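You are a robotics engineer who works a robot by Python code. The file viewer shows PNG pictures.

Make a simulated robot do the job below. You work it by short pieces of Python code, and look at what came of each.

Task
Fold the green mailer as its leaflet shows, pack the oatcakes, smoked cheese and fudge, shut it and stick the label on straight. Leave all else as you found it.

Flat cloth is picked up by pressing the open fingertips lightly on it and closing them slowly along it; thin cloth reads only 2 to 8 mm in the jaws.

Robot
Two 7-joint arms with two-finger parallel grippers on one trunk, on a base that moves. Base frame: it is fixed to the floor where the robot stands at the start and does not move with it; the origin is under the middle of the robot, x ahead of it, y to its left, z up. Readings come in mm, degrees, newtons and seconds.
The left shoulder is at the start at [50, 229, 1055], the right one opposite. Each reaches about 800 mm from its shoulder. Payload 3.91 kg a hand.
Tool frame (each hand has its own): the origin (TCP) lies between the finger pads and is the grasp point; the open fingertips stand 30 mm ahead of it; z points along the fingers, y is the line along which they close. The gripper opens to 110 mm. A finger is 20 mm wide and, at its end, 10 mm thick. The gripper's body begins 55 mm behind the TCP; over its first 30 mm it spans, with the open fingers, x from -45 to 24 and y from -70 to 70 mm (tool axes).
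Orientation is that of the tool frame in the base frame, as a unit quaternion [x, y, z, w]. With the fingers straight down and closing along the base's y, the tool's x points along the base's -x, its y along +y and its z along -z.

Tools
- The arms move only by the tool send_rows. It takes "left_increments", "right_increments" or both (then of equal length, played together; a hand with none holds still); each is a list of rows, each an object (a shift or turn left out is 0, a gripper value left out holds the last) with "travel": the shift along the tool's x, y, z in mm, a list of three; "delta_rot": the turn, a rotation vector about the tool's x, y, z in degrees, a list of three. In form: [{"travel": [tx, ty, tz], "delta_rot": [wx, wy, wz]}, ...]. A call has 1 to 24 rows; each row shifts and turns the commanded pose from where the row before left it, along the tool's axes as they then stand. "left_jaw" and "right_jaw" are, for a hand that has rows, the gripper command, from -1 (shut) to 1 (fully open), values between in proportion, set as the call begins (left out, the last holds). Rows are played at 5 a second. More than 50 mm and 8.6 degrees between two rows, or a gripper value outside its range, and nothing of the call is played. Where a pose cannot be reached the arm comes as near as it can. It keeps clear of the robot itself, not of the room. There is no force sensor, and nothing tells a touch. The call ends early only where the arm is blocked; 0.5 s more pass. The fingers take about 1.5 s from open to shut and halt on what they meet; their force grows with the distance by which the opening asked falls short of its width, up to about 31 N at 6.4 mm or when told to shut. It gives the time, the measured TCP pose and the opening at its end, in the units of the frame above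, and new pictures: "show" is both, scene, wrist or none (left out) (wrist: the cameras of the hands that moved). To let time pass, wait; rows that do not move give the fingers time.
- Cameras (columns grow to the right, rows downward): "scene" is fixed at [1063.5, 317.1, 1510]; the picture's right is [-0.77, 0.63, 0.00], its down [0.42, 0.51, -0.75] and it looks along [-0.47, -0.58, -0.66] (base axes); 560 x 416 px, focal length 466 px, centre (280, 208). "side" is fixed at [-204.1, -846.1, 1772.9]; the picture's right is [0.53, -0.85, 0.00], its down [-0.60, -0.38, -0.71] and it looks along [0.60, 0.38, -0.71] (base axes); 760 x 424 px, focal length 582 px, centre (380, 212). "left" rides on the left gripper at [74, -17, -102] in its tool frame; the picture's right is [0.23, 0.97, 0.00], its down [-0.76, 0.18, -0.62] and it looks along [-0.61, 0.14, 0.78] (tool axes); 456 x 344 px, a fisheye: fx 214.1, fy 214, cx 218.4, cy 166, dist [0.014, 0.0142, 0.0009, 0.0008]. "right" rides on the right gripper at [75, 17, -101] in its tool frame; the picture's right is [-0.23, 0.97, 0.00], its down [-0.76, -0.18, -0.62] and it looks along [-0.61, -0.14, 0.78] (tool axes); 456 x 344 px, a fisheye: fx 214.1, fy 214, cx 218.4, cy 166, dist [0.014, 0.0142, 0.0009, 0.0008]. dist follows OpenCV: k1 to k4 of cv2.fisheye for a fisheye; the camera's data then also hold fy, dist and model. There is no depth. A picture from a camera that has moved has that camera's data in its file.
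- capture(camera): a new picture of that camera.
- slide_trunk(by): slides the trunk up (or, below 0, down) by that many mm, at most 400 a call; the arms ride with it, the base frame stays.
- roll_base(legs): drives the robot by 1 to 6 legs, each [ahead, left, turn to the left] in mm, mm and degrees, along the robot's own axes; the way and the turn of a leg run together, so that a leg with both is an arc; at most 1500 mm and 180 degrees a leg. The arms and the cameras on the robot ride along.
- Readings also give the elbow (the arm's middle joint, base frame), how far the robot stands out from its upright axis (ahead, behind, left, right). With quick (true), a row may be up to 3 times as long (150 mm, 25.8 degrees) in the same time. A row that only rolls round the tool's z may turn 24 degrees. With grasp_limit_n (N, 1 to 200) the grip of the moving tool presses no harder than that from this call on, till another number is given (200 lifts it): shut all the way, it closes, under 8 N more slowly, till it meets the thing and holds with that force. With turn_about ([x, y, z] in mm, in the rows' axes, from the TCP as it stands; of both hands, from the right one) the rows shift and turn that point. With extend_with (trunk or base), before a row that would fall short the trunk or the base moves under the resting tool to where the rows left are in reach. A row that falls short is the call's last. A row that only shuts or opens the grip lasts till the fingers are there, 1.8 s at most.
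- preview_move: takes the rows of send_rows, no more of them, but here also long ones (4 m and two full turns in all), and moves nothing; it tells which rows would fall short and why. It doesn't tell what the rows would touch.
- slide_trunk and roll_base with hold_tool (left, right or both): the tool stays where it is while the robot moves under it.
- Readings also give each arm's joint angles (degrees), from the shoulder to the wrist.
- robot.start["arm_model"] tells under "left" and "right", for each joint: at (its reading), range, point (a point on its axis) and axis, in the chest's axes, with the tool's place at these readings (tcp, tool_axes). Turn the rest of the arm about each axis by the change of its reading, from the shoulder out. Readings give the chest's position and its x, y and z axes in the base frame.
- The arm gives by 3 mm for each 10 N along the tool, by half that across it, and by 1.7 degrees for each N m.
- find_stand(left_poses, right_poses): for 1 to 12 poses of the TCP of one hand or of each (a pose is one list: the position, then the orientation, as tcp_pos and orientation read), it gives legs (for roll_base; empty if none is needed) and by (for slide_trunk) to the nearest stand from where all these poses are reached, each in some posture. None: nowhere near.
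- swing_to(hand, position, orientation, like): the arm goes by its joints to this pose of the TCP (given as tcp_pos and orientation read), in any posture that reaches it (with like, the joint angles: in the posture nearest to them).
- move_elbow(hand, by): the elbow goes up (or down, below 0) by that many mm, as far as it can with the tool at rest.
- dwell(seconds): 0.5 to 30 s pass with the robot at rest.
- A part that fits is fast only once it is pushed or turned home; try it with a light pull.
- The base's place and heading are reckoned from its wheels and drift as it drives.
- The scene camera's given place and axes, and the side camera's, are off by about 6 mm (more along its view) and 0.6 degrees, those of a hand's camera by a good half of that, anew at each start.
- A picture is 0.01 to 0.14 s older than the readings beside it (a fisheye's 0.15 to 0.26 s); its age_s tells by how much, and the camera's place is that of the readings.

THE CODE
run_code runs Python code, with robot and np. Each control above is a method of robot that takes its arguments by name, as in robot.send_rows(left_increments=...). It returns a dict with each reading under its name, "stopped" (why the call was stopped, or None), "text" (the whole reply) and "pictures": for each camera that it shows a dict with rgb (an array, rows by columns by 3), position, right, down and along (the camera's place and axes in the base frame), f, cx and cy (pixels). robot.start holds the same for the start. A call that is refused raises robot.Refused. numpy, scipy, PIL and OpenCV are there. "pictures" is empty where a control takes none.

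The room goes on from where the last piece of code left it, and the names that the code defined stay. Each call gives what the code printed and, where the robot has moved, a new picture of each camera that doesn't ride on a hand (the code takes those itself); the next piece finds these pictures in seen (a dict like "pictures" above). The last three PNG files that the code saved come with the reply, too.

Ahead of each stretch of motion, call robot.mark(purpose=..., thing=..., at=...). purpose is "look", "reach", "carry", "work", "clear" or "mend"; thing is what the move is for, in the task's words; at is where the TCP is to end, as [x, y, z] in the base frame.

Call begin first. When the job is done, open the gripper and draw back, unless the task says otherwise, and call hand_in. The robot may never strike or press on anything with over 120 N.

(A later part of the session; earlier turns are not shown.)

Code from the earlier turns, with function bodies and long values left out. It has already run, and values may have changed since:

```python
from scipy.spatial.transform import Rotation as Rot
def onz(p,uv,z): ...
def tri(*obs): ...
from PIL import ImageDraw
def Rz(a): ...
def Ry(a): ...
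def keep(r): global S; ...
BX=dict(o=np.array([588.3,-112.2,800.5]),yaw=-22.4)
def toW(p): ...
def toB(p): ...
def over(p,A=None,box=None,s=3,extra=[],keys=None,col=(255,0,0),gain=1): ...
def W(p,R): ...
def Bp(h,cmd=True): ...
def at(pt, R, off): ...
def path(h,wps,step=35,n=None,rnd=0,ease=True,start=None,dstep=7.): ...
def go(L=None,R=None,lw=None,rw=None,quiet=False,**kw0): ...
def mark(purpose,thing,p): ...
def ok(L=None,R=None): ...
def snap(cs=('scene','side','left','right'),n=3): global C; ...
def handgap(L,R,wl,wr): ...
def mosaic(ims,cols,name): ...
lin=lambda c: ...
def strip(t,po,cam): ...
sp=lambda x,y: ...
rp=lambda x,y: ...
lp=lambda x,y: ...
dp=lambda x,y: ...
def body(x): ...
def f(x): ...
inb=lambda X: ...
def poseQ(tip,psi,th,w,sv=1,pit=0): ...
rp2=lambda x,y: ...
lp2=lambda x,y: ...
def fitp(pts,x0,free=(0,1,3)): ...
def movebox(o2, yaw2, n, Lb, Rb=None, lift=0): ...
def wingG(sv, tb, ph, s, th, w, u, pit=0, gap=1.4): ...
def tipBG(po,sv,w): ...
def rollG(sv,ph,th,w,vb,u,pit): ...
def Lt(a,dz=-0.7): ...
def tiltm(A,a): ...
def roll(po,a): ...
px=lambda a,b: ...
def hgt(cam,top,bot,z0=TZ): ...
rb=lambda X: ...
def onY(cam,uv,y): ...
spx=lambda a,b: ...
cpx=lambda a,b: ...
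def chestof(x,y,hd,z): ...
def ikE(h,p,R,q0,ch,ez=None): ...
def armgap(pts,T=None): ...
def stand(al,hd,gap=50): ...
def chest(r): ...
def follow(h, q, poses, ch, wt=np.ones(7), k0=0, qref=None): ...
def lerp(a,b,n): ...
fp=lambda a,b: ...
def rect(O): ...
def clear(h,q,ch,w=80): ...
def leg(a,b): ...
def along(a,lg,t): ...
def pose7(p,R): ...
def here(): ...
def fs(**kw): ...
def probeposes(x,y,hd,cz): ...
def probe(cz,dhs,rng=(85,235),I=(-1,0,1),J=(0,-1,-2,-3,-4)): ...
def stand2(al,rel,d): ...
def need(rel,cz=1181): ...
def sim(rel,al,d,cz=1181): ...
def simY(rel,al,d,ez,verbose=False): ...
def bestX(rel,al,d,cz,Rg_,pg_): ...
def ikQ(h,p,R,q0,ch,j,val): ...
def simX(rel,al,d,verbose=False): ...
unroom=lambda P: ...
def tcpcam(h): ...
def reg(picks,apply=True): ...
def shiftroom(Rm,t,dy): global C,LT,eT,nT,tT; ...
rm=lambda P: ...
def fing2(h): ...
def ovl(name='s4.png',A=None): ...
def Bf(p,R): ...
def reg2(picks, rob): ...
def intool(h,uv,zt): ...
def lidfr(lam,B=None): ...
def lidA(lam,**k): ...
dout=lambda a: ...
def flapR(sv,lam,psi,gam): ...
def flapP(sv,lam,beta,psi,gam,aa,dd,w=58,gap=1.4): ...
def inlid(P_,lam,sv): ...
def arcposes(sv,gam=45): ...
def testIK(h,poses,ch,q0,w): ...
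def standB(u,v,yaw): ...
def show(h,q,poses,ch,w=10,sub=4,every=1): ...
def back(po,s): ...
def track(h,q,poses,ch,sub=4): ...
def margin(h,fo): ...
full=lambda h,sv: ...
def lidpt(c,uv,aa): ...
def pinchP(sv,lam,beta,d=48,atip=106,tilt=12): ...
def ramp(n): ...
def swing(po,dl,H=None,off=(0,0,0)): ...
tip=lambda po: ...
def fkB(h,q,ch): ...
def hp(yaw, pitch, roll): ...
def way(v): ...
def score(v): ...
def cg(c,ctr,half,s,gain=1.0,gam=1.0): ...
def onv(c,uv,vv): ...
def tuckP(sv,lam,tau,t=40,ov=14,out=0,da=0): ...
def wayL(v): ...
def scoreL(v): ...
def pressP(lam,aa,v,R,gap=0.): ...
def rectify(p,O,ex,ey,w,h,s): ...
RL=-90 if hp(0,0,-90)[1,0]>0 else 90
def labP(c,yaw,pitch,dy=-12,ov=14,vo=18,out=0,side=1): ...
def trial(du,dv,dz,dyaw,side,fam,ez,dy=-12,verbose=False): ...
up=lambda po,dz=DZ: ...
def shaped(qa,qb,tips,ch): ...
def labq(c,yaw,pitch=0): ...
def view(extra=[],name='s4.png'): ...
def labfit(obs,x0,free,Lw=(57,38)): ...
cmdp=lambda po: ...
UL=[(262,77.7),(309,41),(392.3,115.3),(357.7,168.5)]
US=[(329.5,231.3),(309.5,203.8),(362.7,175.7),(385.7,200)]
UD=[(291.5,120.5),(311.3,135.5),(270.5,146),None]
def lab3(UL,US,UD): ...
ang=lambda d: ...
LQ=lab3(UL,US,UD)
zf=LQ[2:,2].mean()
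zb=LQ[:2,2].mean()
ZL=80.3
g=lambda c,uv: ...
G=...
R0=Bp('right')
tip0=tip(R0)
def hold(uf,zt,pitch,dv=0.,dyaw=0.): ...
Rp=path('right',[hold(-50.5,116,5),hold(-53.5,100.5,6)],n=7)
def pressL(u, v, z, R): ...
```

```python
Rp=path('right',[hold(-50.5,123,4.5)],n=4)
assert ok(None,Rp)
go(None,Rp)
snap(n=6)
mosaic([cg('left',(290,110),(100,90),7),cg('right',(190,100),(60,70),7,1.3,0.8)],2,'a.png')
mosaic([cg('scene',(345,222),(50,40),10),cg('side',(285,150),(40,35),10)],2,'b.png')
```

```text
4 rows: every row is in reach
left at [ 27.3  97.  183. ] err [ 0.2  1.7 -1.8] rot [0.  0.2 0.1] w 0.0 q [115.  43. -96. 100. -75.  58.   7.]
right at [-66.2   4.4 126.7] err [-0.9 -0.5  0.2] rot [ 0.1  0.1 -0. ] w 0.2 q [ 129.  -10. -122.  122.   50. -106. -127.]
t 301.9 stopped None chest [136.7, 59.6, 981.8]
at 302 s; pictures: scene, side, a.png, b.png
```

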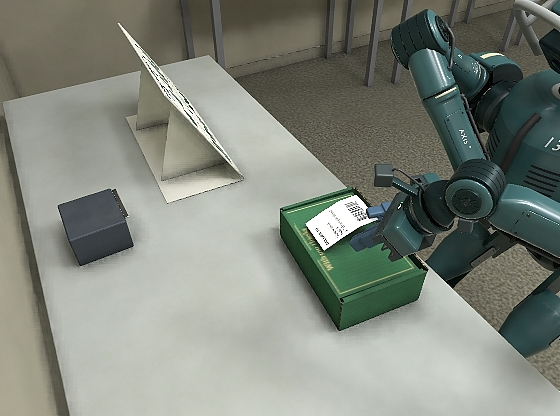

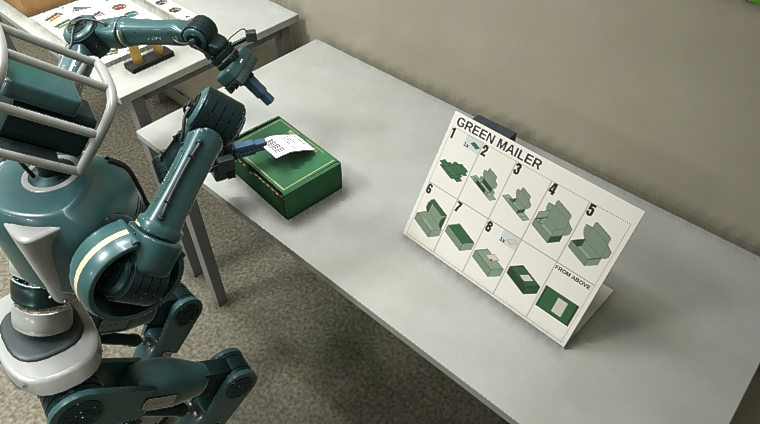

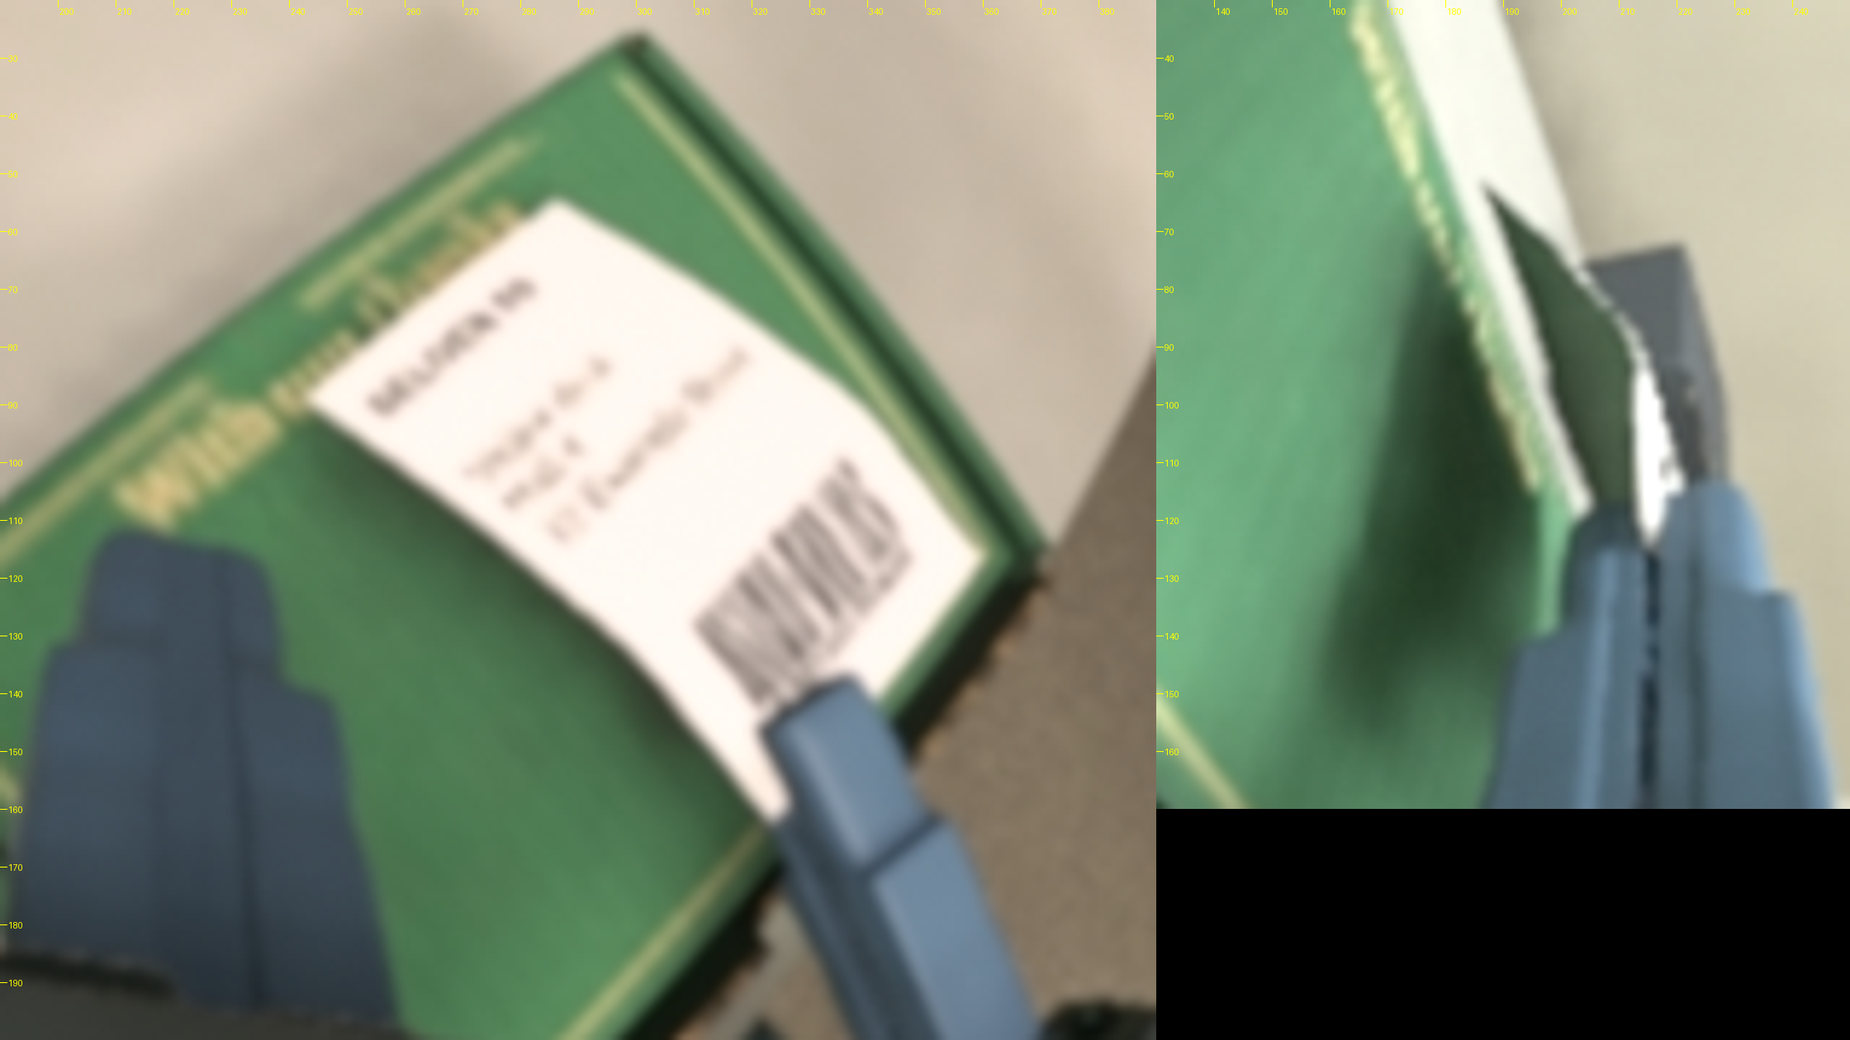

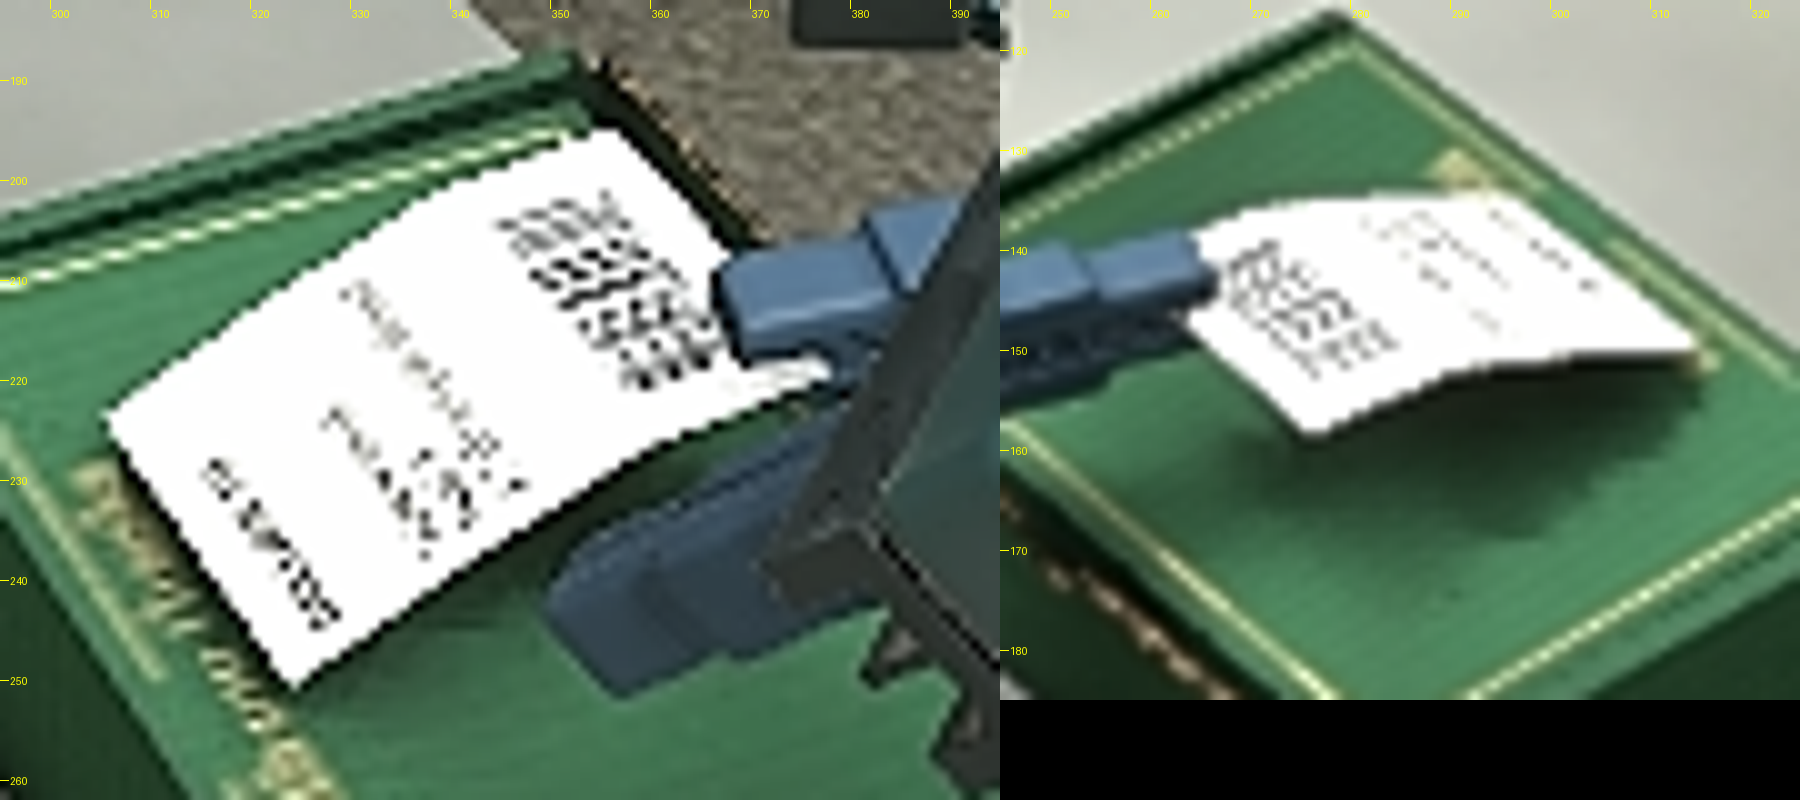

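```python
UL=[(242.5,88.7),(286.3,53.8),(360.8,116.3),(324.5,163.8)]; US=[(324.3,251.2),(305,223.3),(356,194.4),(378.8,219.3)]; UD=[(295.3,134),(315,149.8),(276.3,159),None]
LQ=lab3(UL,US,UD)
zb=LQ[:2,2].mean(); zf=LQ[2,2]
for c,U in(('left',UL),('scene',US)):
    Q_=np.array([toB(onz(C[c],uv,BX['o'][2]+z)) for uv,z in zip(U,(zb,zb,zf,zf))]); print(c,np.round(Q_[:,:2],1).tolist(),ang(Q_[0]-Q_[3]),ang(Q_[1]-Q_[2]),ang(Q_[0]-Q_[1])-90,ang(Q_[3]-Q_[2])-90)
a1,a2,a3=g('left',(296.3,33)),g('left',(362.3,116.5)),g('left',(288,198.5)); print(a1,a2,a3,ang(a1-a2),ang(a3-a2)-90)
print(toB(tri((C['left'],(362.3,116.5)),(C['side'],(283.7,189.7)))[0]),toB(tri((C['scene'],(339.7,293.7)),(C['side'],(279.5,120)))[0]),toB(tri((C['scene'],(287,213)),(C['side'],(334,160)))[0]))
```

```text
[57.7 21.3 90. ] [array([-2.1, -0.7]), array([ 0.4, -1. ]), array([-0.2,  0.5])]
[ 58.4 -56.9  88.5] [array([-0.8, -0.4]), array([ 0.3, -0.4]), array([-0.1,  0.2])]
[-49.2 -58.8 122.3] [array([-1.3, -0.6]), array([ 0.5, -0.7]), array([-0.1,  0.1])]
[-57.3  11.4 112.7] [array([-0.1, -0.9]), array([0.5, 0.1])]
left [[55.9, 19.6], [57.3, -56.8], [-50.9, -60.1], [-53.6, 17.3]] 1.22 1.77 1.0699999999999932 1.9599999999999937
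scene [[59.0, 22.5], [59.7, -55.4], [-47.3, -57.3], [-49.9, 19.1]] 1.8 1.03 0.5 1.9300000000000068
[  73.3 -103.3   80.3] [ -72.1 -104.3   80.3] [-69.1  57.8  80.3] 0.39 -1.0600000000000023
[ -72.4 -108.5   76.9] [ 72.9 108.8  78.1] [  75.2 -106.1   78.8]
at 302 s; pictures: none, as the robot has not moved
```

```python
HD=hold(-55.5,100,6,dyaw=-0.5)
Rp=path('right',[hold(-52,113,5,dyaw=-0.5),HD],n=5)
Rl=hp(0,75,0); Lp=path('left',[pressL(46,30,150,Rl),pressL(39,-18.5,104,Rl)],n=11,rnd=15)
print(handgap(Lp+[pressL(39,-18.5,76,Rl)],Rp,30,1),[round(np.degrees(Rot.from_matrix(a[1].T@b[1]).magnitude()),1) for a,b in zip(Lp[:-1],Lp[1:])])
assert ok(Lp,Rp)
mark('carry','label',HD[0])
go(Lp,Rp,lw=28)
snap(n=4)
mosaic([over(C['left'],None,None,2,extra=fing2('left')),over(C['right'],None,(120,20,280,158),5,extra=fing2('left'),gain=1.2),cg('scene',(345,222),(50,40),9),cg('side',(285,150),(45,40),9)],2,'a.png')
```

```text
44 [np.float64(7.0), np.float64(7.0), np.float64(7.0), np.float64(7.0), np.float64(7.0), np.float64(7.0), np.float64(7.0), np.float64(4.7), np.float64(0.0), np.float64(0.0)]
11 rows: every row is in reach
left at [ 41.2 -19.1 134. ] err [ 0.3 -0.6 -1.6] rot [-0.2  0.5 -0.4] w 28.1 q [ 119.    4. -107.   70.  -71.   80.   62.]
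right at [-70.9   5.3 105.1] err [-0.7  0.1  0.8] rot [-0.1 -0.1 -0.2] w 0.2 q [ 126.  -12. -123.  121.   51. -107. -125.]
t 304.6 stopped None chest [136.6, 58.6, 982.6]
at 305 s; pictures: scene, side, a.png
```

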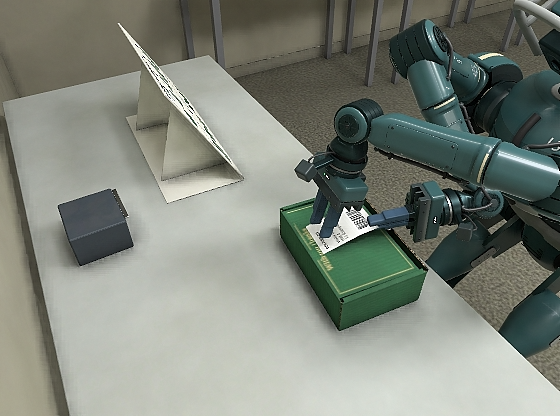

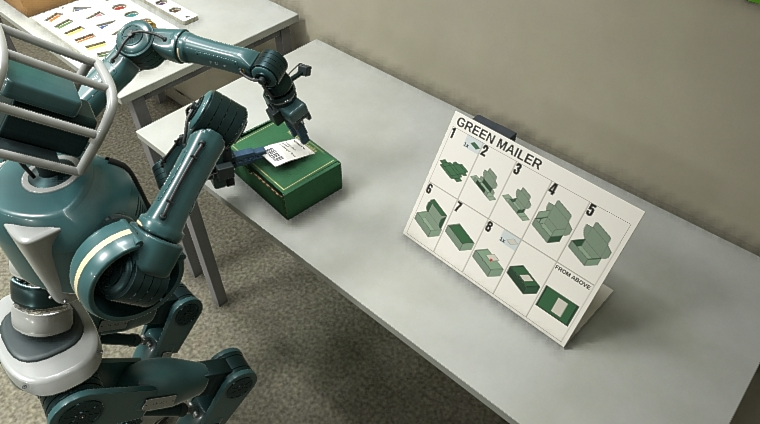

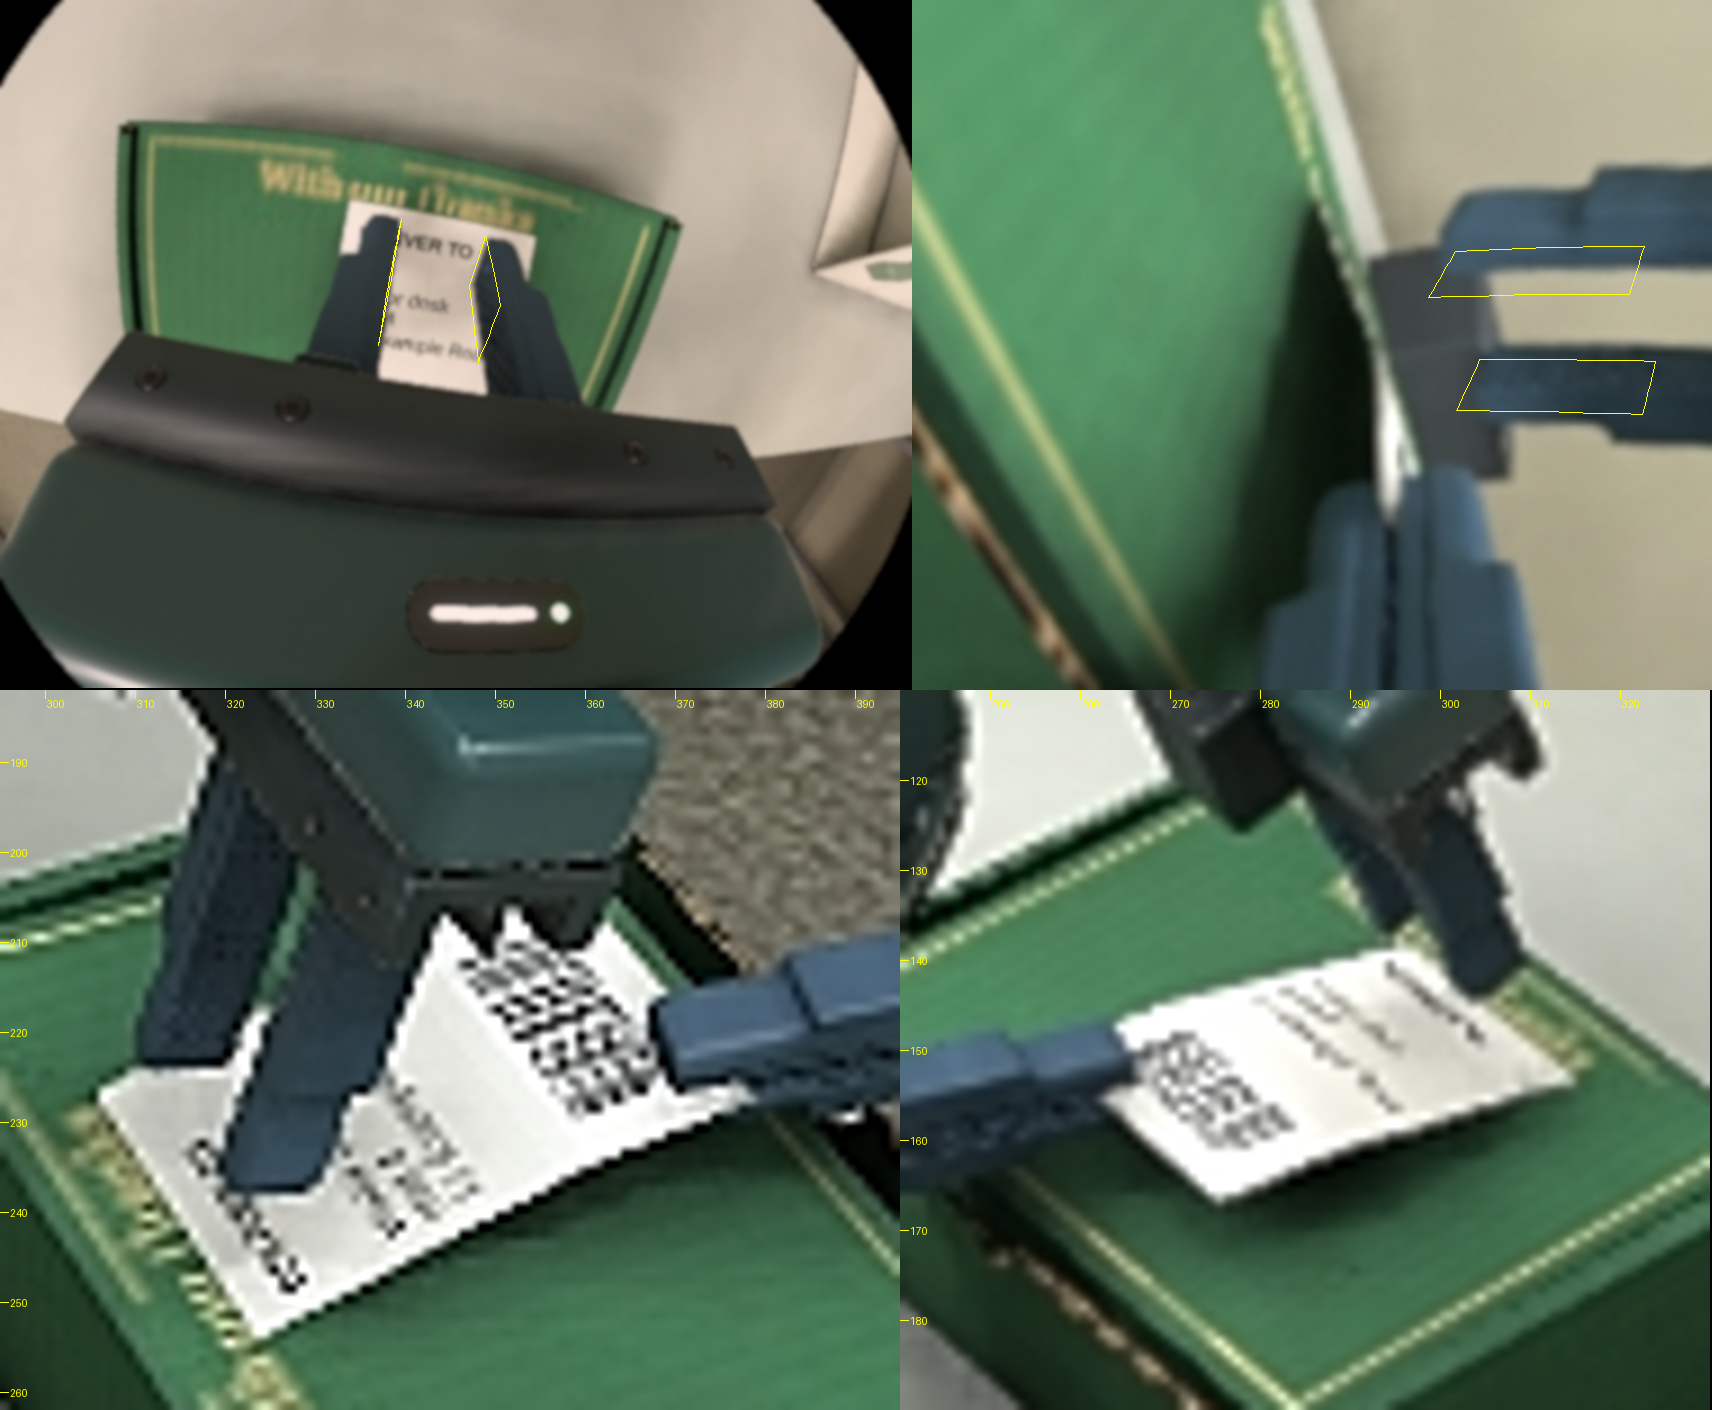

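```python
def topview(c,z=79.,s=5):
    return rectify(C[c],toW((95,135,z)),-Rz(BX['yaw'])[:,1],-Rz(BX['yaw'])[:,0],270,195,s)
def gridded(im,s=5):
    d=ImageDraw.Draw(im)
    for v in range(-120,121,20): d.line([((135-v)*s,0),((135-v)*s,10)],fill=(255,255,0)); d.text(((135-v)*s+2,10),str(v),fill=(255,255,0))
    for u in range(-80,81,20): d.line([(0,(95-u)*s),(10,(95-u)*s)],fill=(255,255,0)); d.text((12,(95-u)*s-5),str(u),fill=(255,255,0))
    return im
tv=topview('left'); A=np.asarray(tv,float)
def ridge(A,s,u0,u1,vs):  # gold line across
    out=[]
    for v in vs:
        col=A[int((95-u1)*s):int((95-u0)*s),int((135-v)*s)-4:int((135-v)*s)+5,0].mean(1); w=np.clip(col-(col.max()+np.median(col))/2,0,None); out.append((v,u1-(w@np.arange(len(w))/w.sum())/s))
    return np.array(out)
r_=ridge(A,5,69,79,[100,90,80,70,60,50,40,-20,-30,-40,-50,-60]); print(r_.T,np.degrees(-np.polyfit(r_[:,0],r_[:,1],1)[0]))
e_=[]
for v in np.arange(14,-54,-4.):
    col=A[int((95-62)*5):int((95-52)*5),int((135-v)*5)-3:int((135-v)*5)+4,2].mean(1); gr=np.diff(col); k=np.argmax(gr); w=np.clip(gr-gr.max()/2,0,None); e_.append((v,62-(w@np.arange(len(w))/w.sum()+0.5)/5))
e_=np.array(e_); print(e_.T,np.degrees(-np.polyfit(e_[:,0],e_[:,1],1)[0]))
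gridded(tv).save('a.png')
```

```text
[[100.   90.   80.   70.   60.   50.   40.  -20.  -30.  -40.  -50.  -60. ]
 [ 78.7  77.4  72.   70.6  70.8  70.8  70.8  71.8  71.8  71.7  72.   72.1]] -1.0746543960048873
[[ 14.   10.    6.    2.   -2.   -6.  -10.  -14.  -18.  -22.  -26.  -30.  -34.  -38.  -42.  -46.  -50. ]
 [ 54.9  54.9  54.7  54.9  55.   55.3  55.2  55.3  55.   55.   55.1  55.1  55.2  55.1  55.1  55.1  55.2]] 0.24810597933458817
at 305 s; pictures: a.png
```

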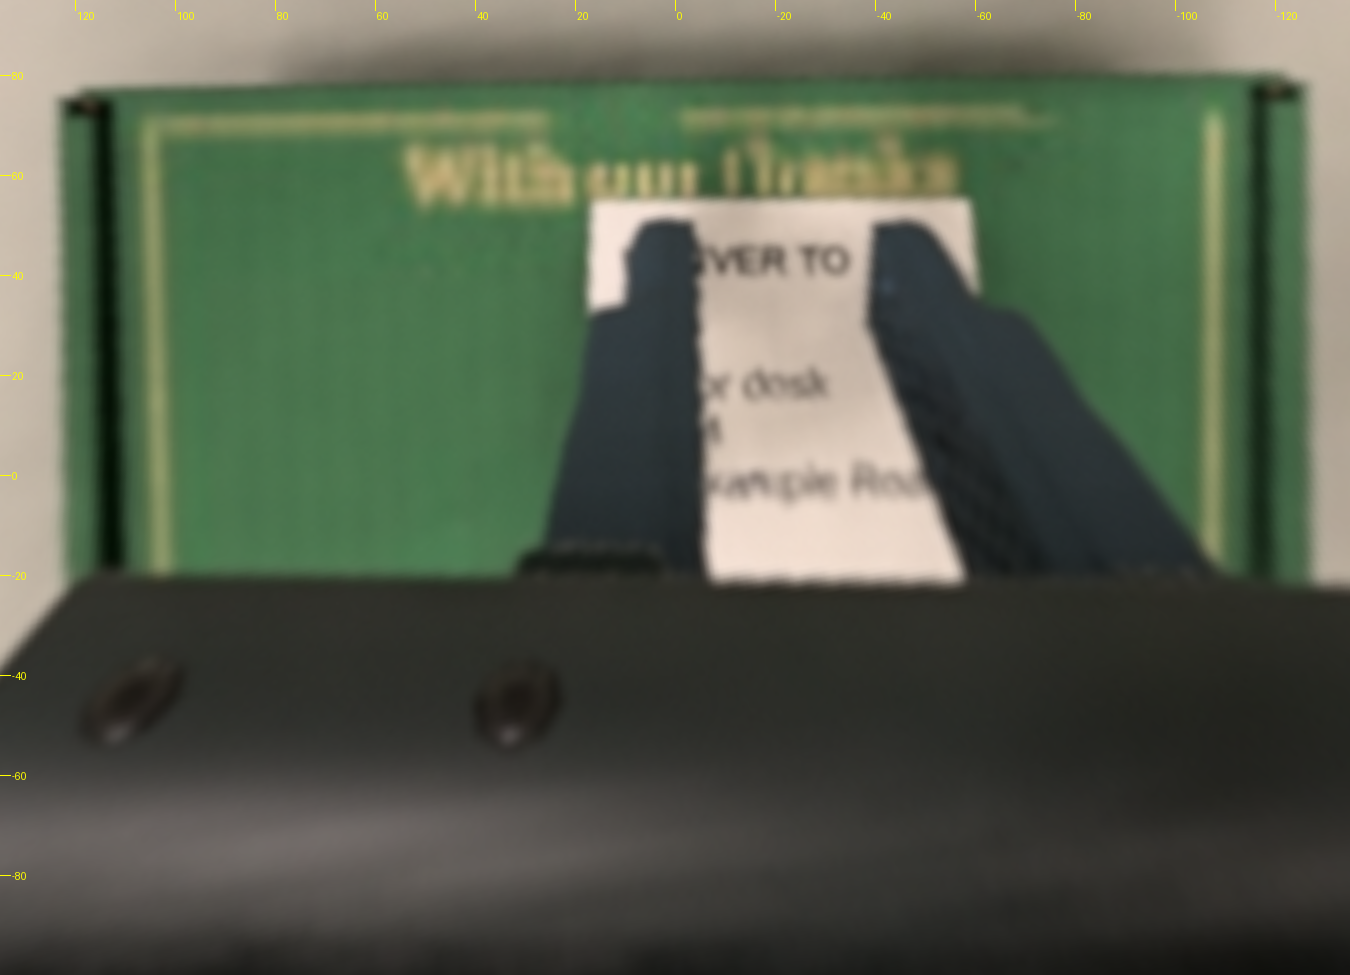

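```python
Lp=[pressL(39,-18.5,z,Rl) for z in(96,86,79.5,76,74.3,74.3,74.3)]
assert ok(Lp)
mark('work','label',Lp[-1][0])
go(Lp)
snap(n=4); print(Bf(*tcpcam('left'))[0])
mosaic([over(C['left'],None,None,2,extra=fing2('left')),over(C['right'],None,(120,20,280,158),5,gain=1.2),cg('scene',(355,235),(60,50),7),cg('side',(285,155),(55,45),8)],2,'a.png')
```

```text
7 rows: every row is in reach
left at [ 40.  -19.5 110.6] err [-0.9 -1.   4.7] rot [-0.3  0.  -0.4] w 27.7 q [ 117.    5. -109.   73.  -73.   77.   64.]
right at [-71.1   3.9 103.9] err [-1.  -1.4 -0.4] rot [0.1 0.1 0. ] w 0.2 q [ 126.  -12. -123.  121.   51. -107. -125.]
t 306.0 stopped None chest [136.2, 58.6, 982.7]
[ 37.  -16.9 110.4]
at 306 s; pictures: scene, side, a.png
```

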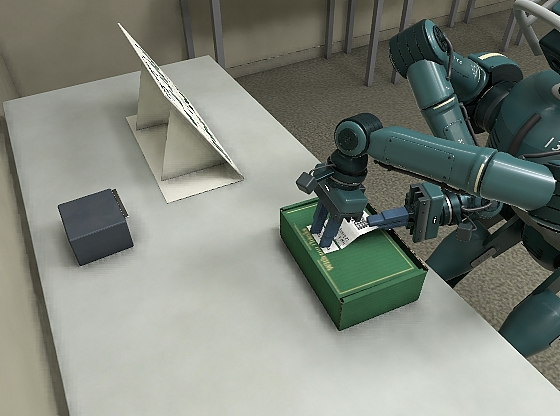

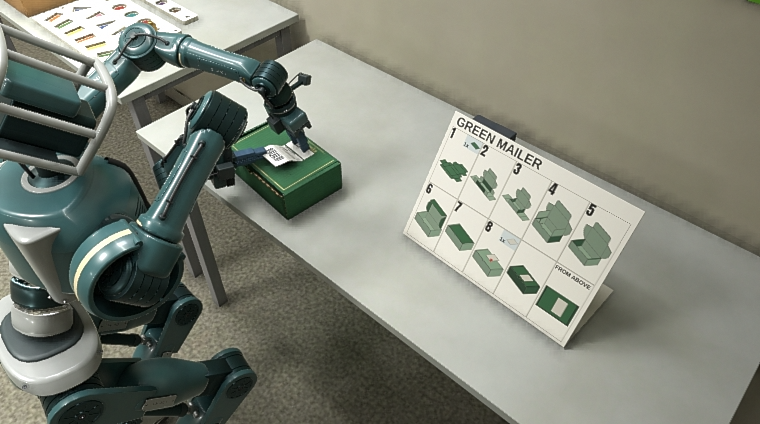

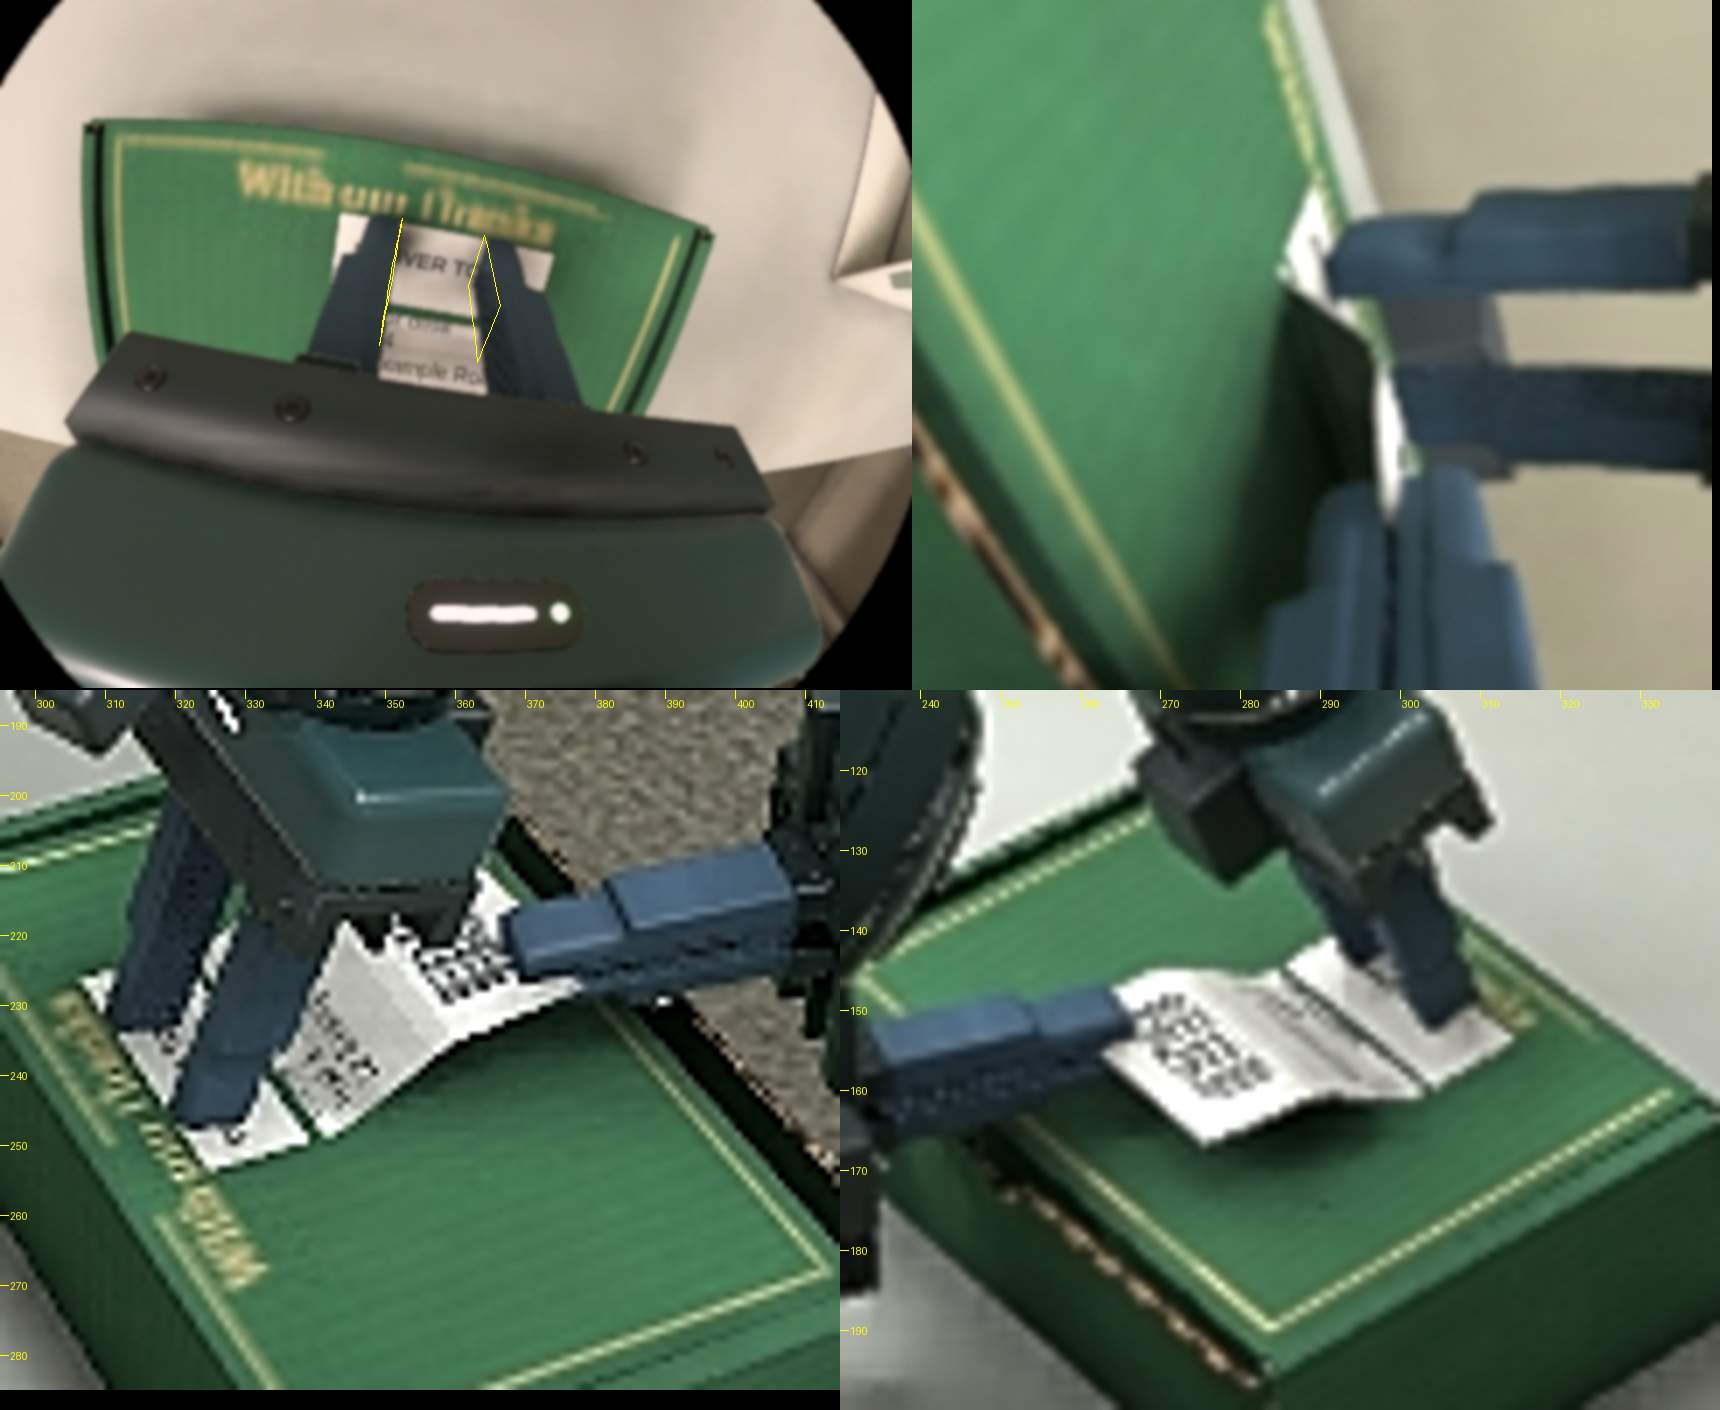

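```python
mark('clear','label',back(HD,45)[0])
go([pressL(39,-18.5,77.3,Rl)],[(HD[0]+[0,0,0.5],HD[1])],rw=7)
Rp=[(back(HD,s)[0]+[0,0,dz],HD[1]) for s,dz in((5,0.3),(16,0),(30,0),(45,0))]
assert ok(None,Rp)
go(None,Rp)
snap(n=4)
mosaic([over(C['left'],None,None,2),over(C['right'],None,(120,20,280,158),5,gain=1.2),cg('scene',(355,235),(60,50),7),cg('side',(285,155),(55,45),8)],2,'a.png')
```

```text
left at [ 40.2 -19.5 110.6] err [-0.7 -1.   1.7] rot [-0.4  0.1 -0.4] w 27.8 q [ 117.    5. -109.   73.  -73.   77.   64.]
right at [-71.8   5.2 105.3] err [-1.6  0.   0.5] rot [0.1 0.1 0. ] w 6.3 q [ 126.  -12. -123.  122.   51. -107. -125.]
t 306.9 stopped None chest [136.3, 58.6, 982.6]
4 rows: every row is in reach
left at [ 40.1 -19.6 110.6] err [-0.8 -1.1  1.7] rot [-0.4  0.1 -0.4] w 27.8 q [ 117.    5. -109.   73.  -73.   77.   64.]
right at [-113.4   15.6  109.4] err [0.5 0.6 0.5] rot [0.1 0.1 0. ] w 6.3 q [ 130.  -16. -118.  125.   59. -111. -120.]
t 308.8 stopped None chest [136.3, 58.6, 982.7]
at 309 s; pictures: scene, side, a.png
```

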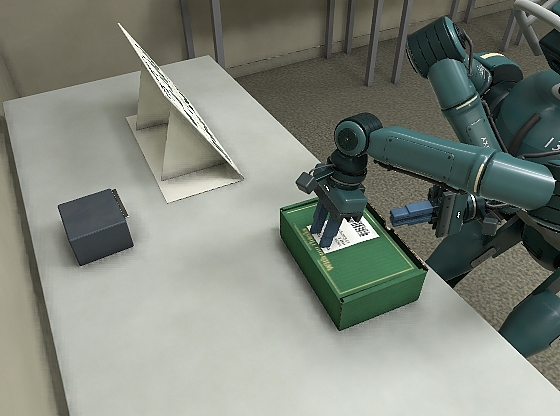

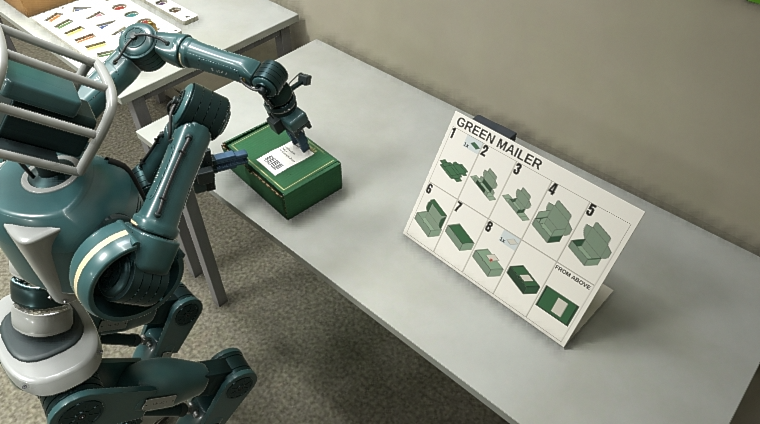

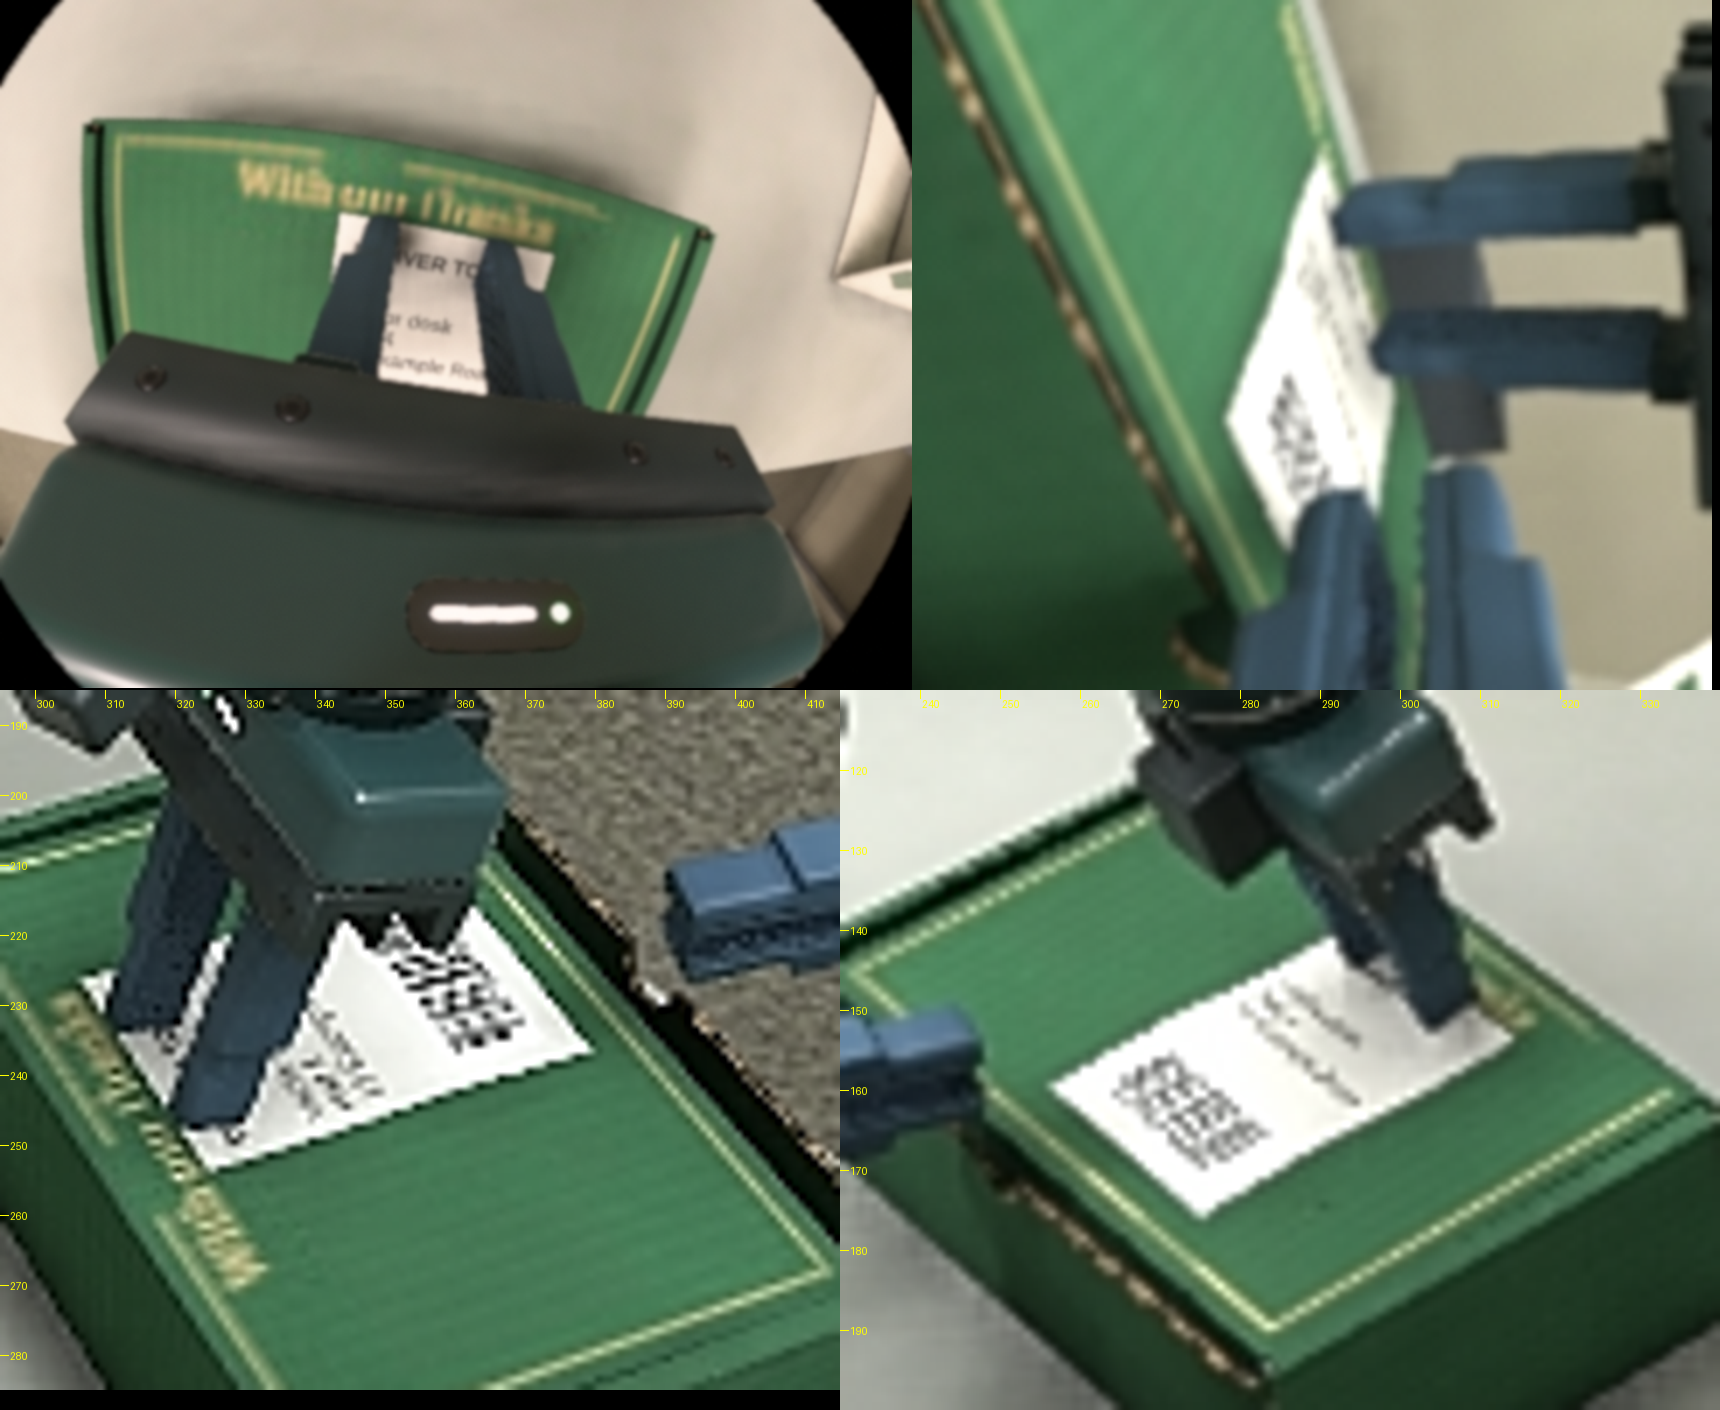

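```python
P_=lambda u,z:pressL(u,-19,z,Rl)
Lp=[P_(39,84),P_(30,90),P_(12,91),P_(1,86),P_(0,80),P_(0,76.5),P_(0,75.8),P_(0,75.8),P_(0,75.8)]
restR=at((-125,-200,195),hp(18,12,RL*0.85),(0,0,30))
Rp=path('right',[at((-105,-30,135),Bp('right')[1],(0,0,30)),restR],step=32,rnd=25,n=9)
fo=follow('right',S['right_joint angles'],[W(*x) for x in Rp],chest(S))
print([(np.round(f_[0]).tolist(),clear('right',f_[0],chest(S),40)[1:]) for f_ in fo[::4]],handgap(Lp,Rp,28,40))
assert ok(Lp,Rp)
mark('work','label',Lp[-1][0])
go(Lp,Rp)
snap(n=3)
mosaic([over(C['left'],None,None,2),over(C['right'],None,None,2),cg('scene',(365,240),(70,55),6),cg('side',(280,160),(62,50),7)],2,'a.png')
```

```text
[([131.0, -15.0, -117.0, 128.0, 60.0, -112.0, -120.0], ('box', 10, 164, 'leaf', 381, 419)), ([145.0, 21.0, -122.0, 144.0, 43.0, -97.0, -125.0], ('box', 97, 179, 'leaf', 309, 433)), ([116.0, 111.0, -96.0, 144.0, 44.0, -44.0, -172.0], ('box', 234, 297, 'leaf', 229, 382))] 53
9 rows: right hand would fall short: row 3, 4, 5, 6, 7, 8, 9 (row 3: the arm would meet the robot's body; short by 16.0 mm and 2.0 degrees; the last pose is in reach with the trunk moved by -150.0 mm; with extend_with the robot looks for a place from which the rows are in reach)
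Traceback (most recent call last):
  File "code253", line 7, in <module>
    assert ok(Lp,Rp)
           ~~^^^^^^^
AssertionError
at 309 s; pictures: scene, side
```

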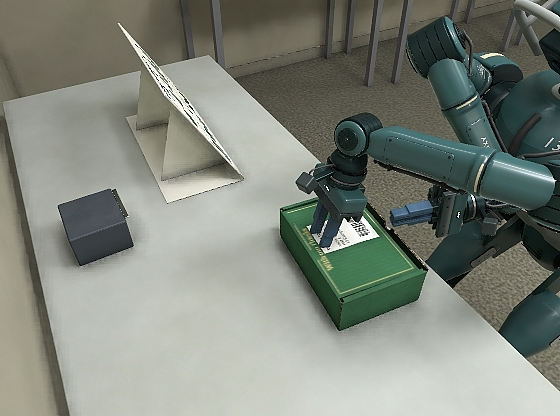

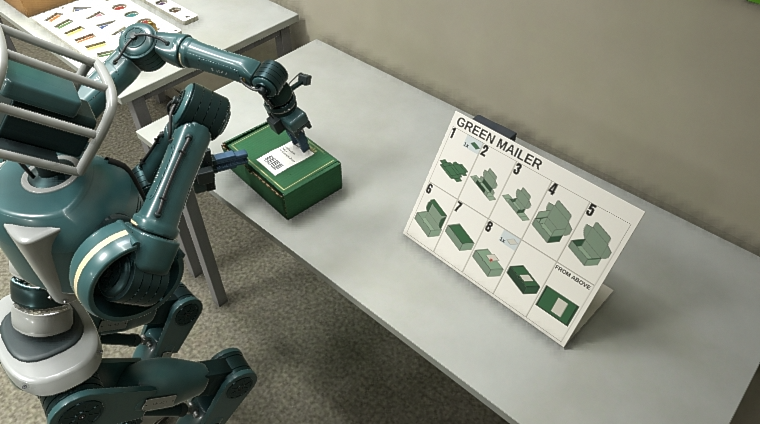

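```python
Lp2=[P_(0,84),P_(-9,90),P_(-27,91),P_(-38,86),P_(-39,80),P_(-39,76.5),P_(-39,75.3),P_(-39,75.3),P_(-39,75.3)]
print(handgap(Lp+Lp2,[Bp('right')],28,7))
assert ok(Lp+Lp2)
mark('work','label',Lp[-1][0])
go(Lp)
snap(n=3)
mosaic([over(C['left'],None,None,2),over(C['right'],None,(120,20,280,158),5,gain=1.2),cg('scene',(365,240),(70,55),6),cg('side',(280,160),(62,50),7)],2,'a.png')
```

```text
25
18 rows: every row is in reach
left at [  1.1 -18.3 107.6] err [-0.8  0.7  0.2] rot [-0.4  0.1 -0.4] w 27.9 q [ 120.    8. -108.   83.  -73.   76.   72.]
right at [-113.5   15.6  109.1] err [0.4 0.6 0.2] rot [0.1 0.1 0. ] w 6.3 q [ 129.  -16. -118.  125.   59. -111. -120.]
t 310.7 stopped None chest [136.4, 58.6, 982.7]
at 311 s; pictures: scene, side, a.png
```

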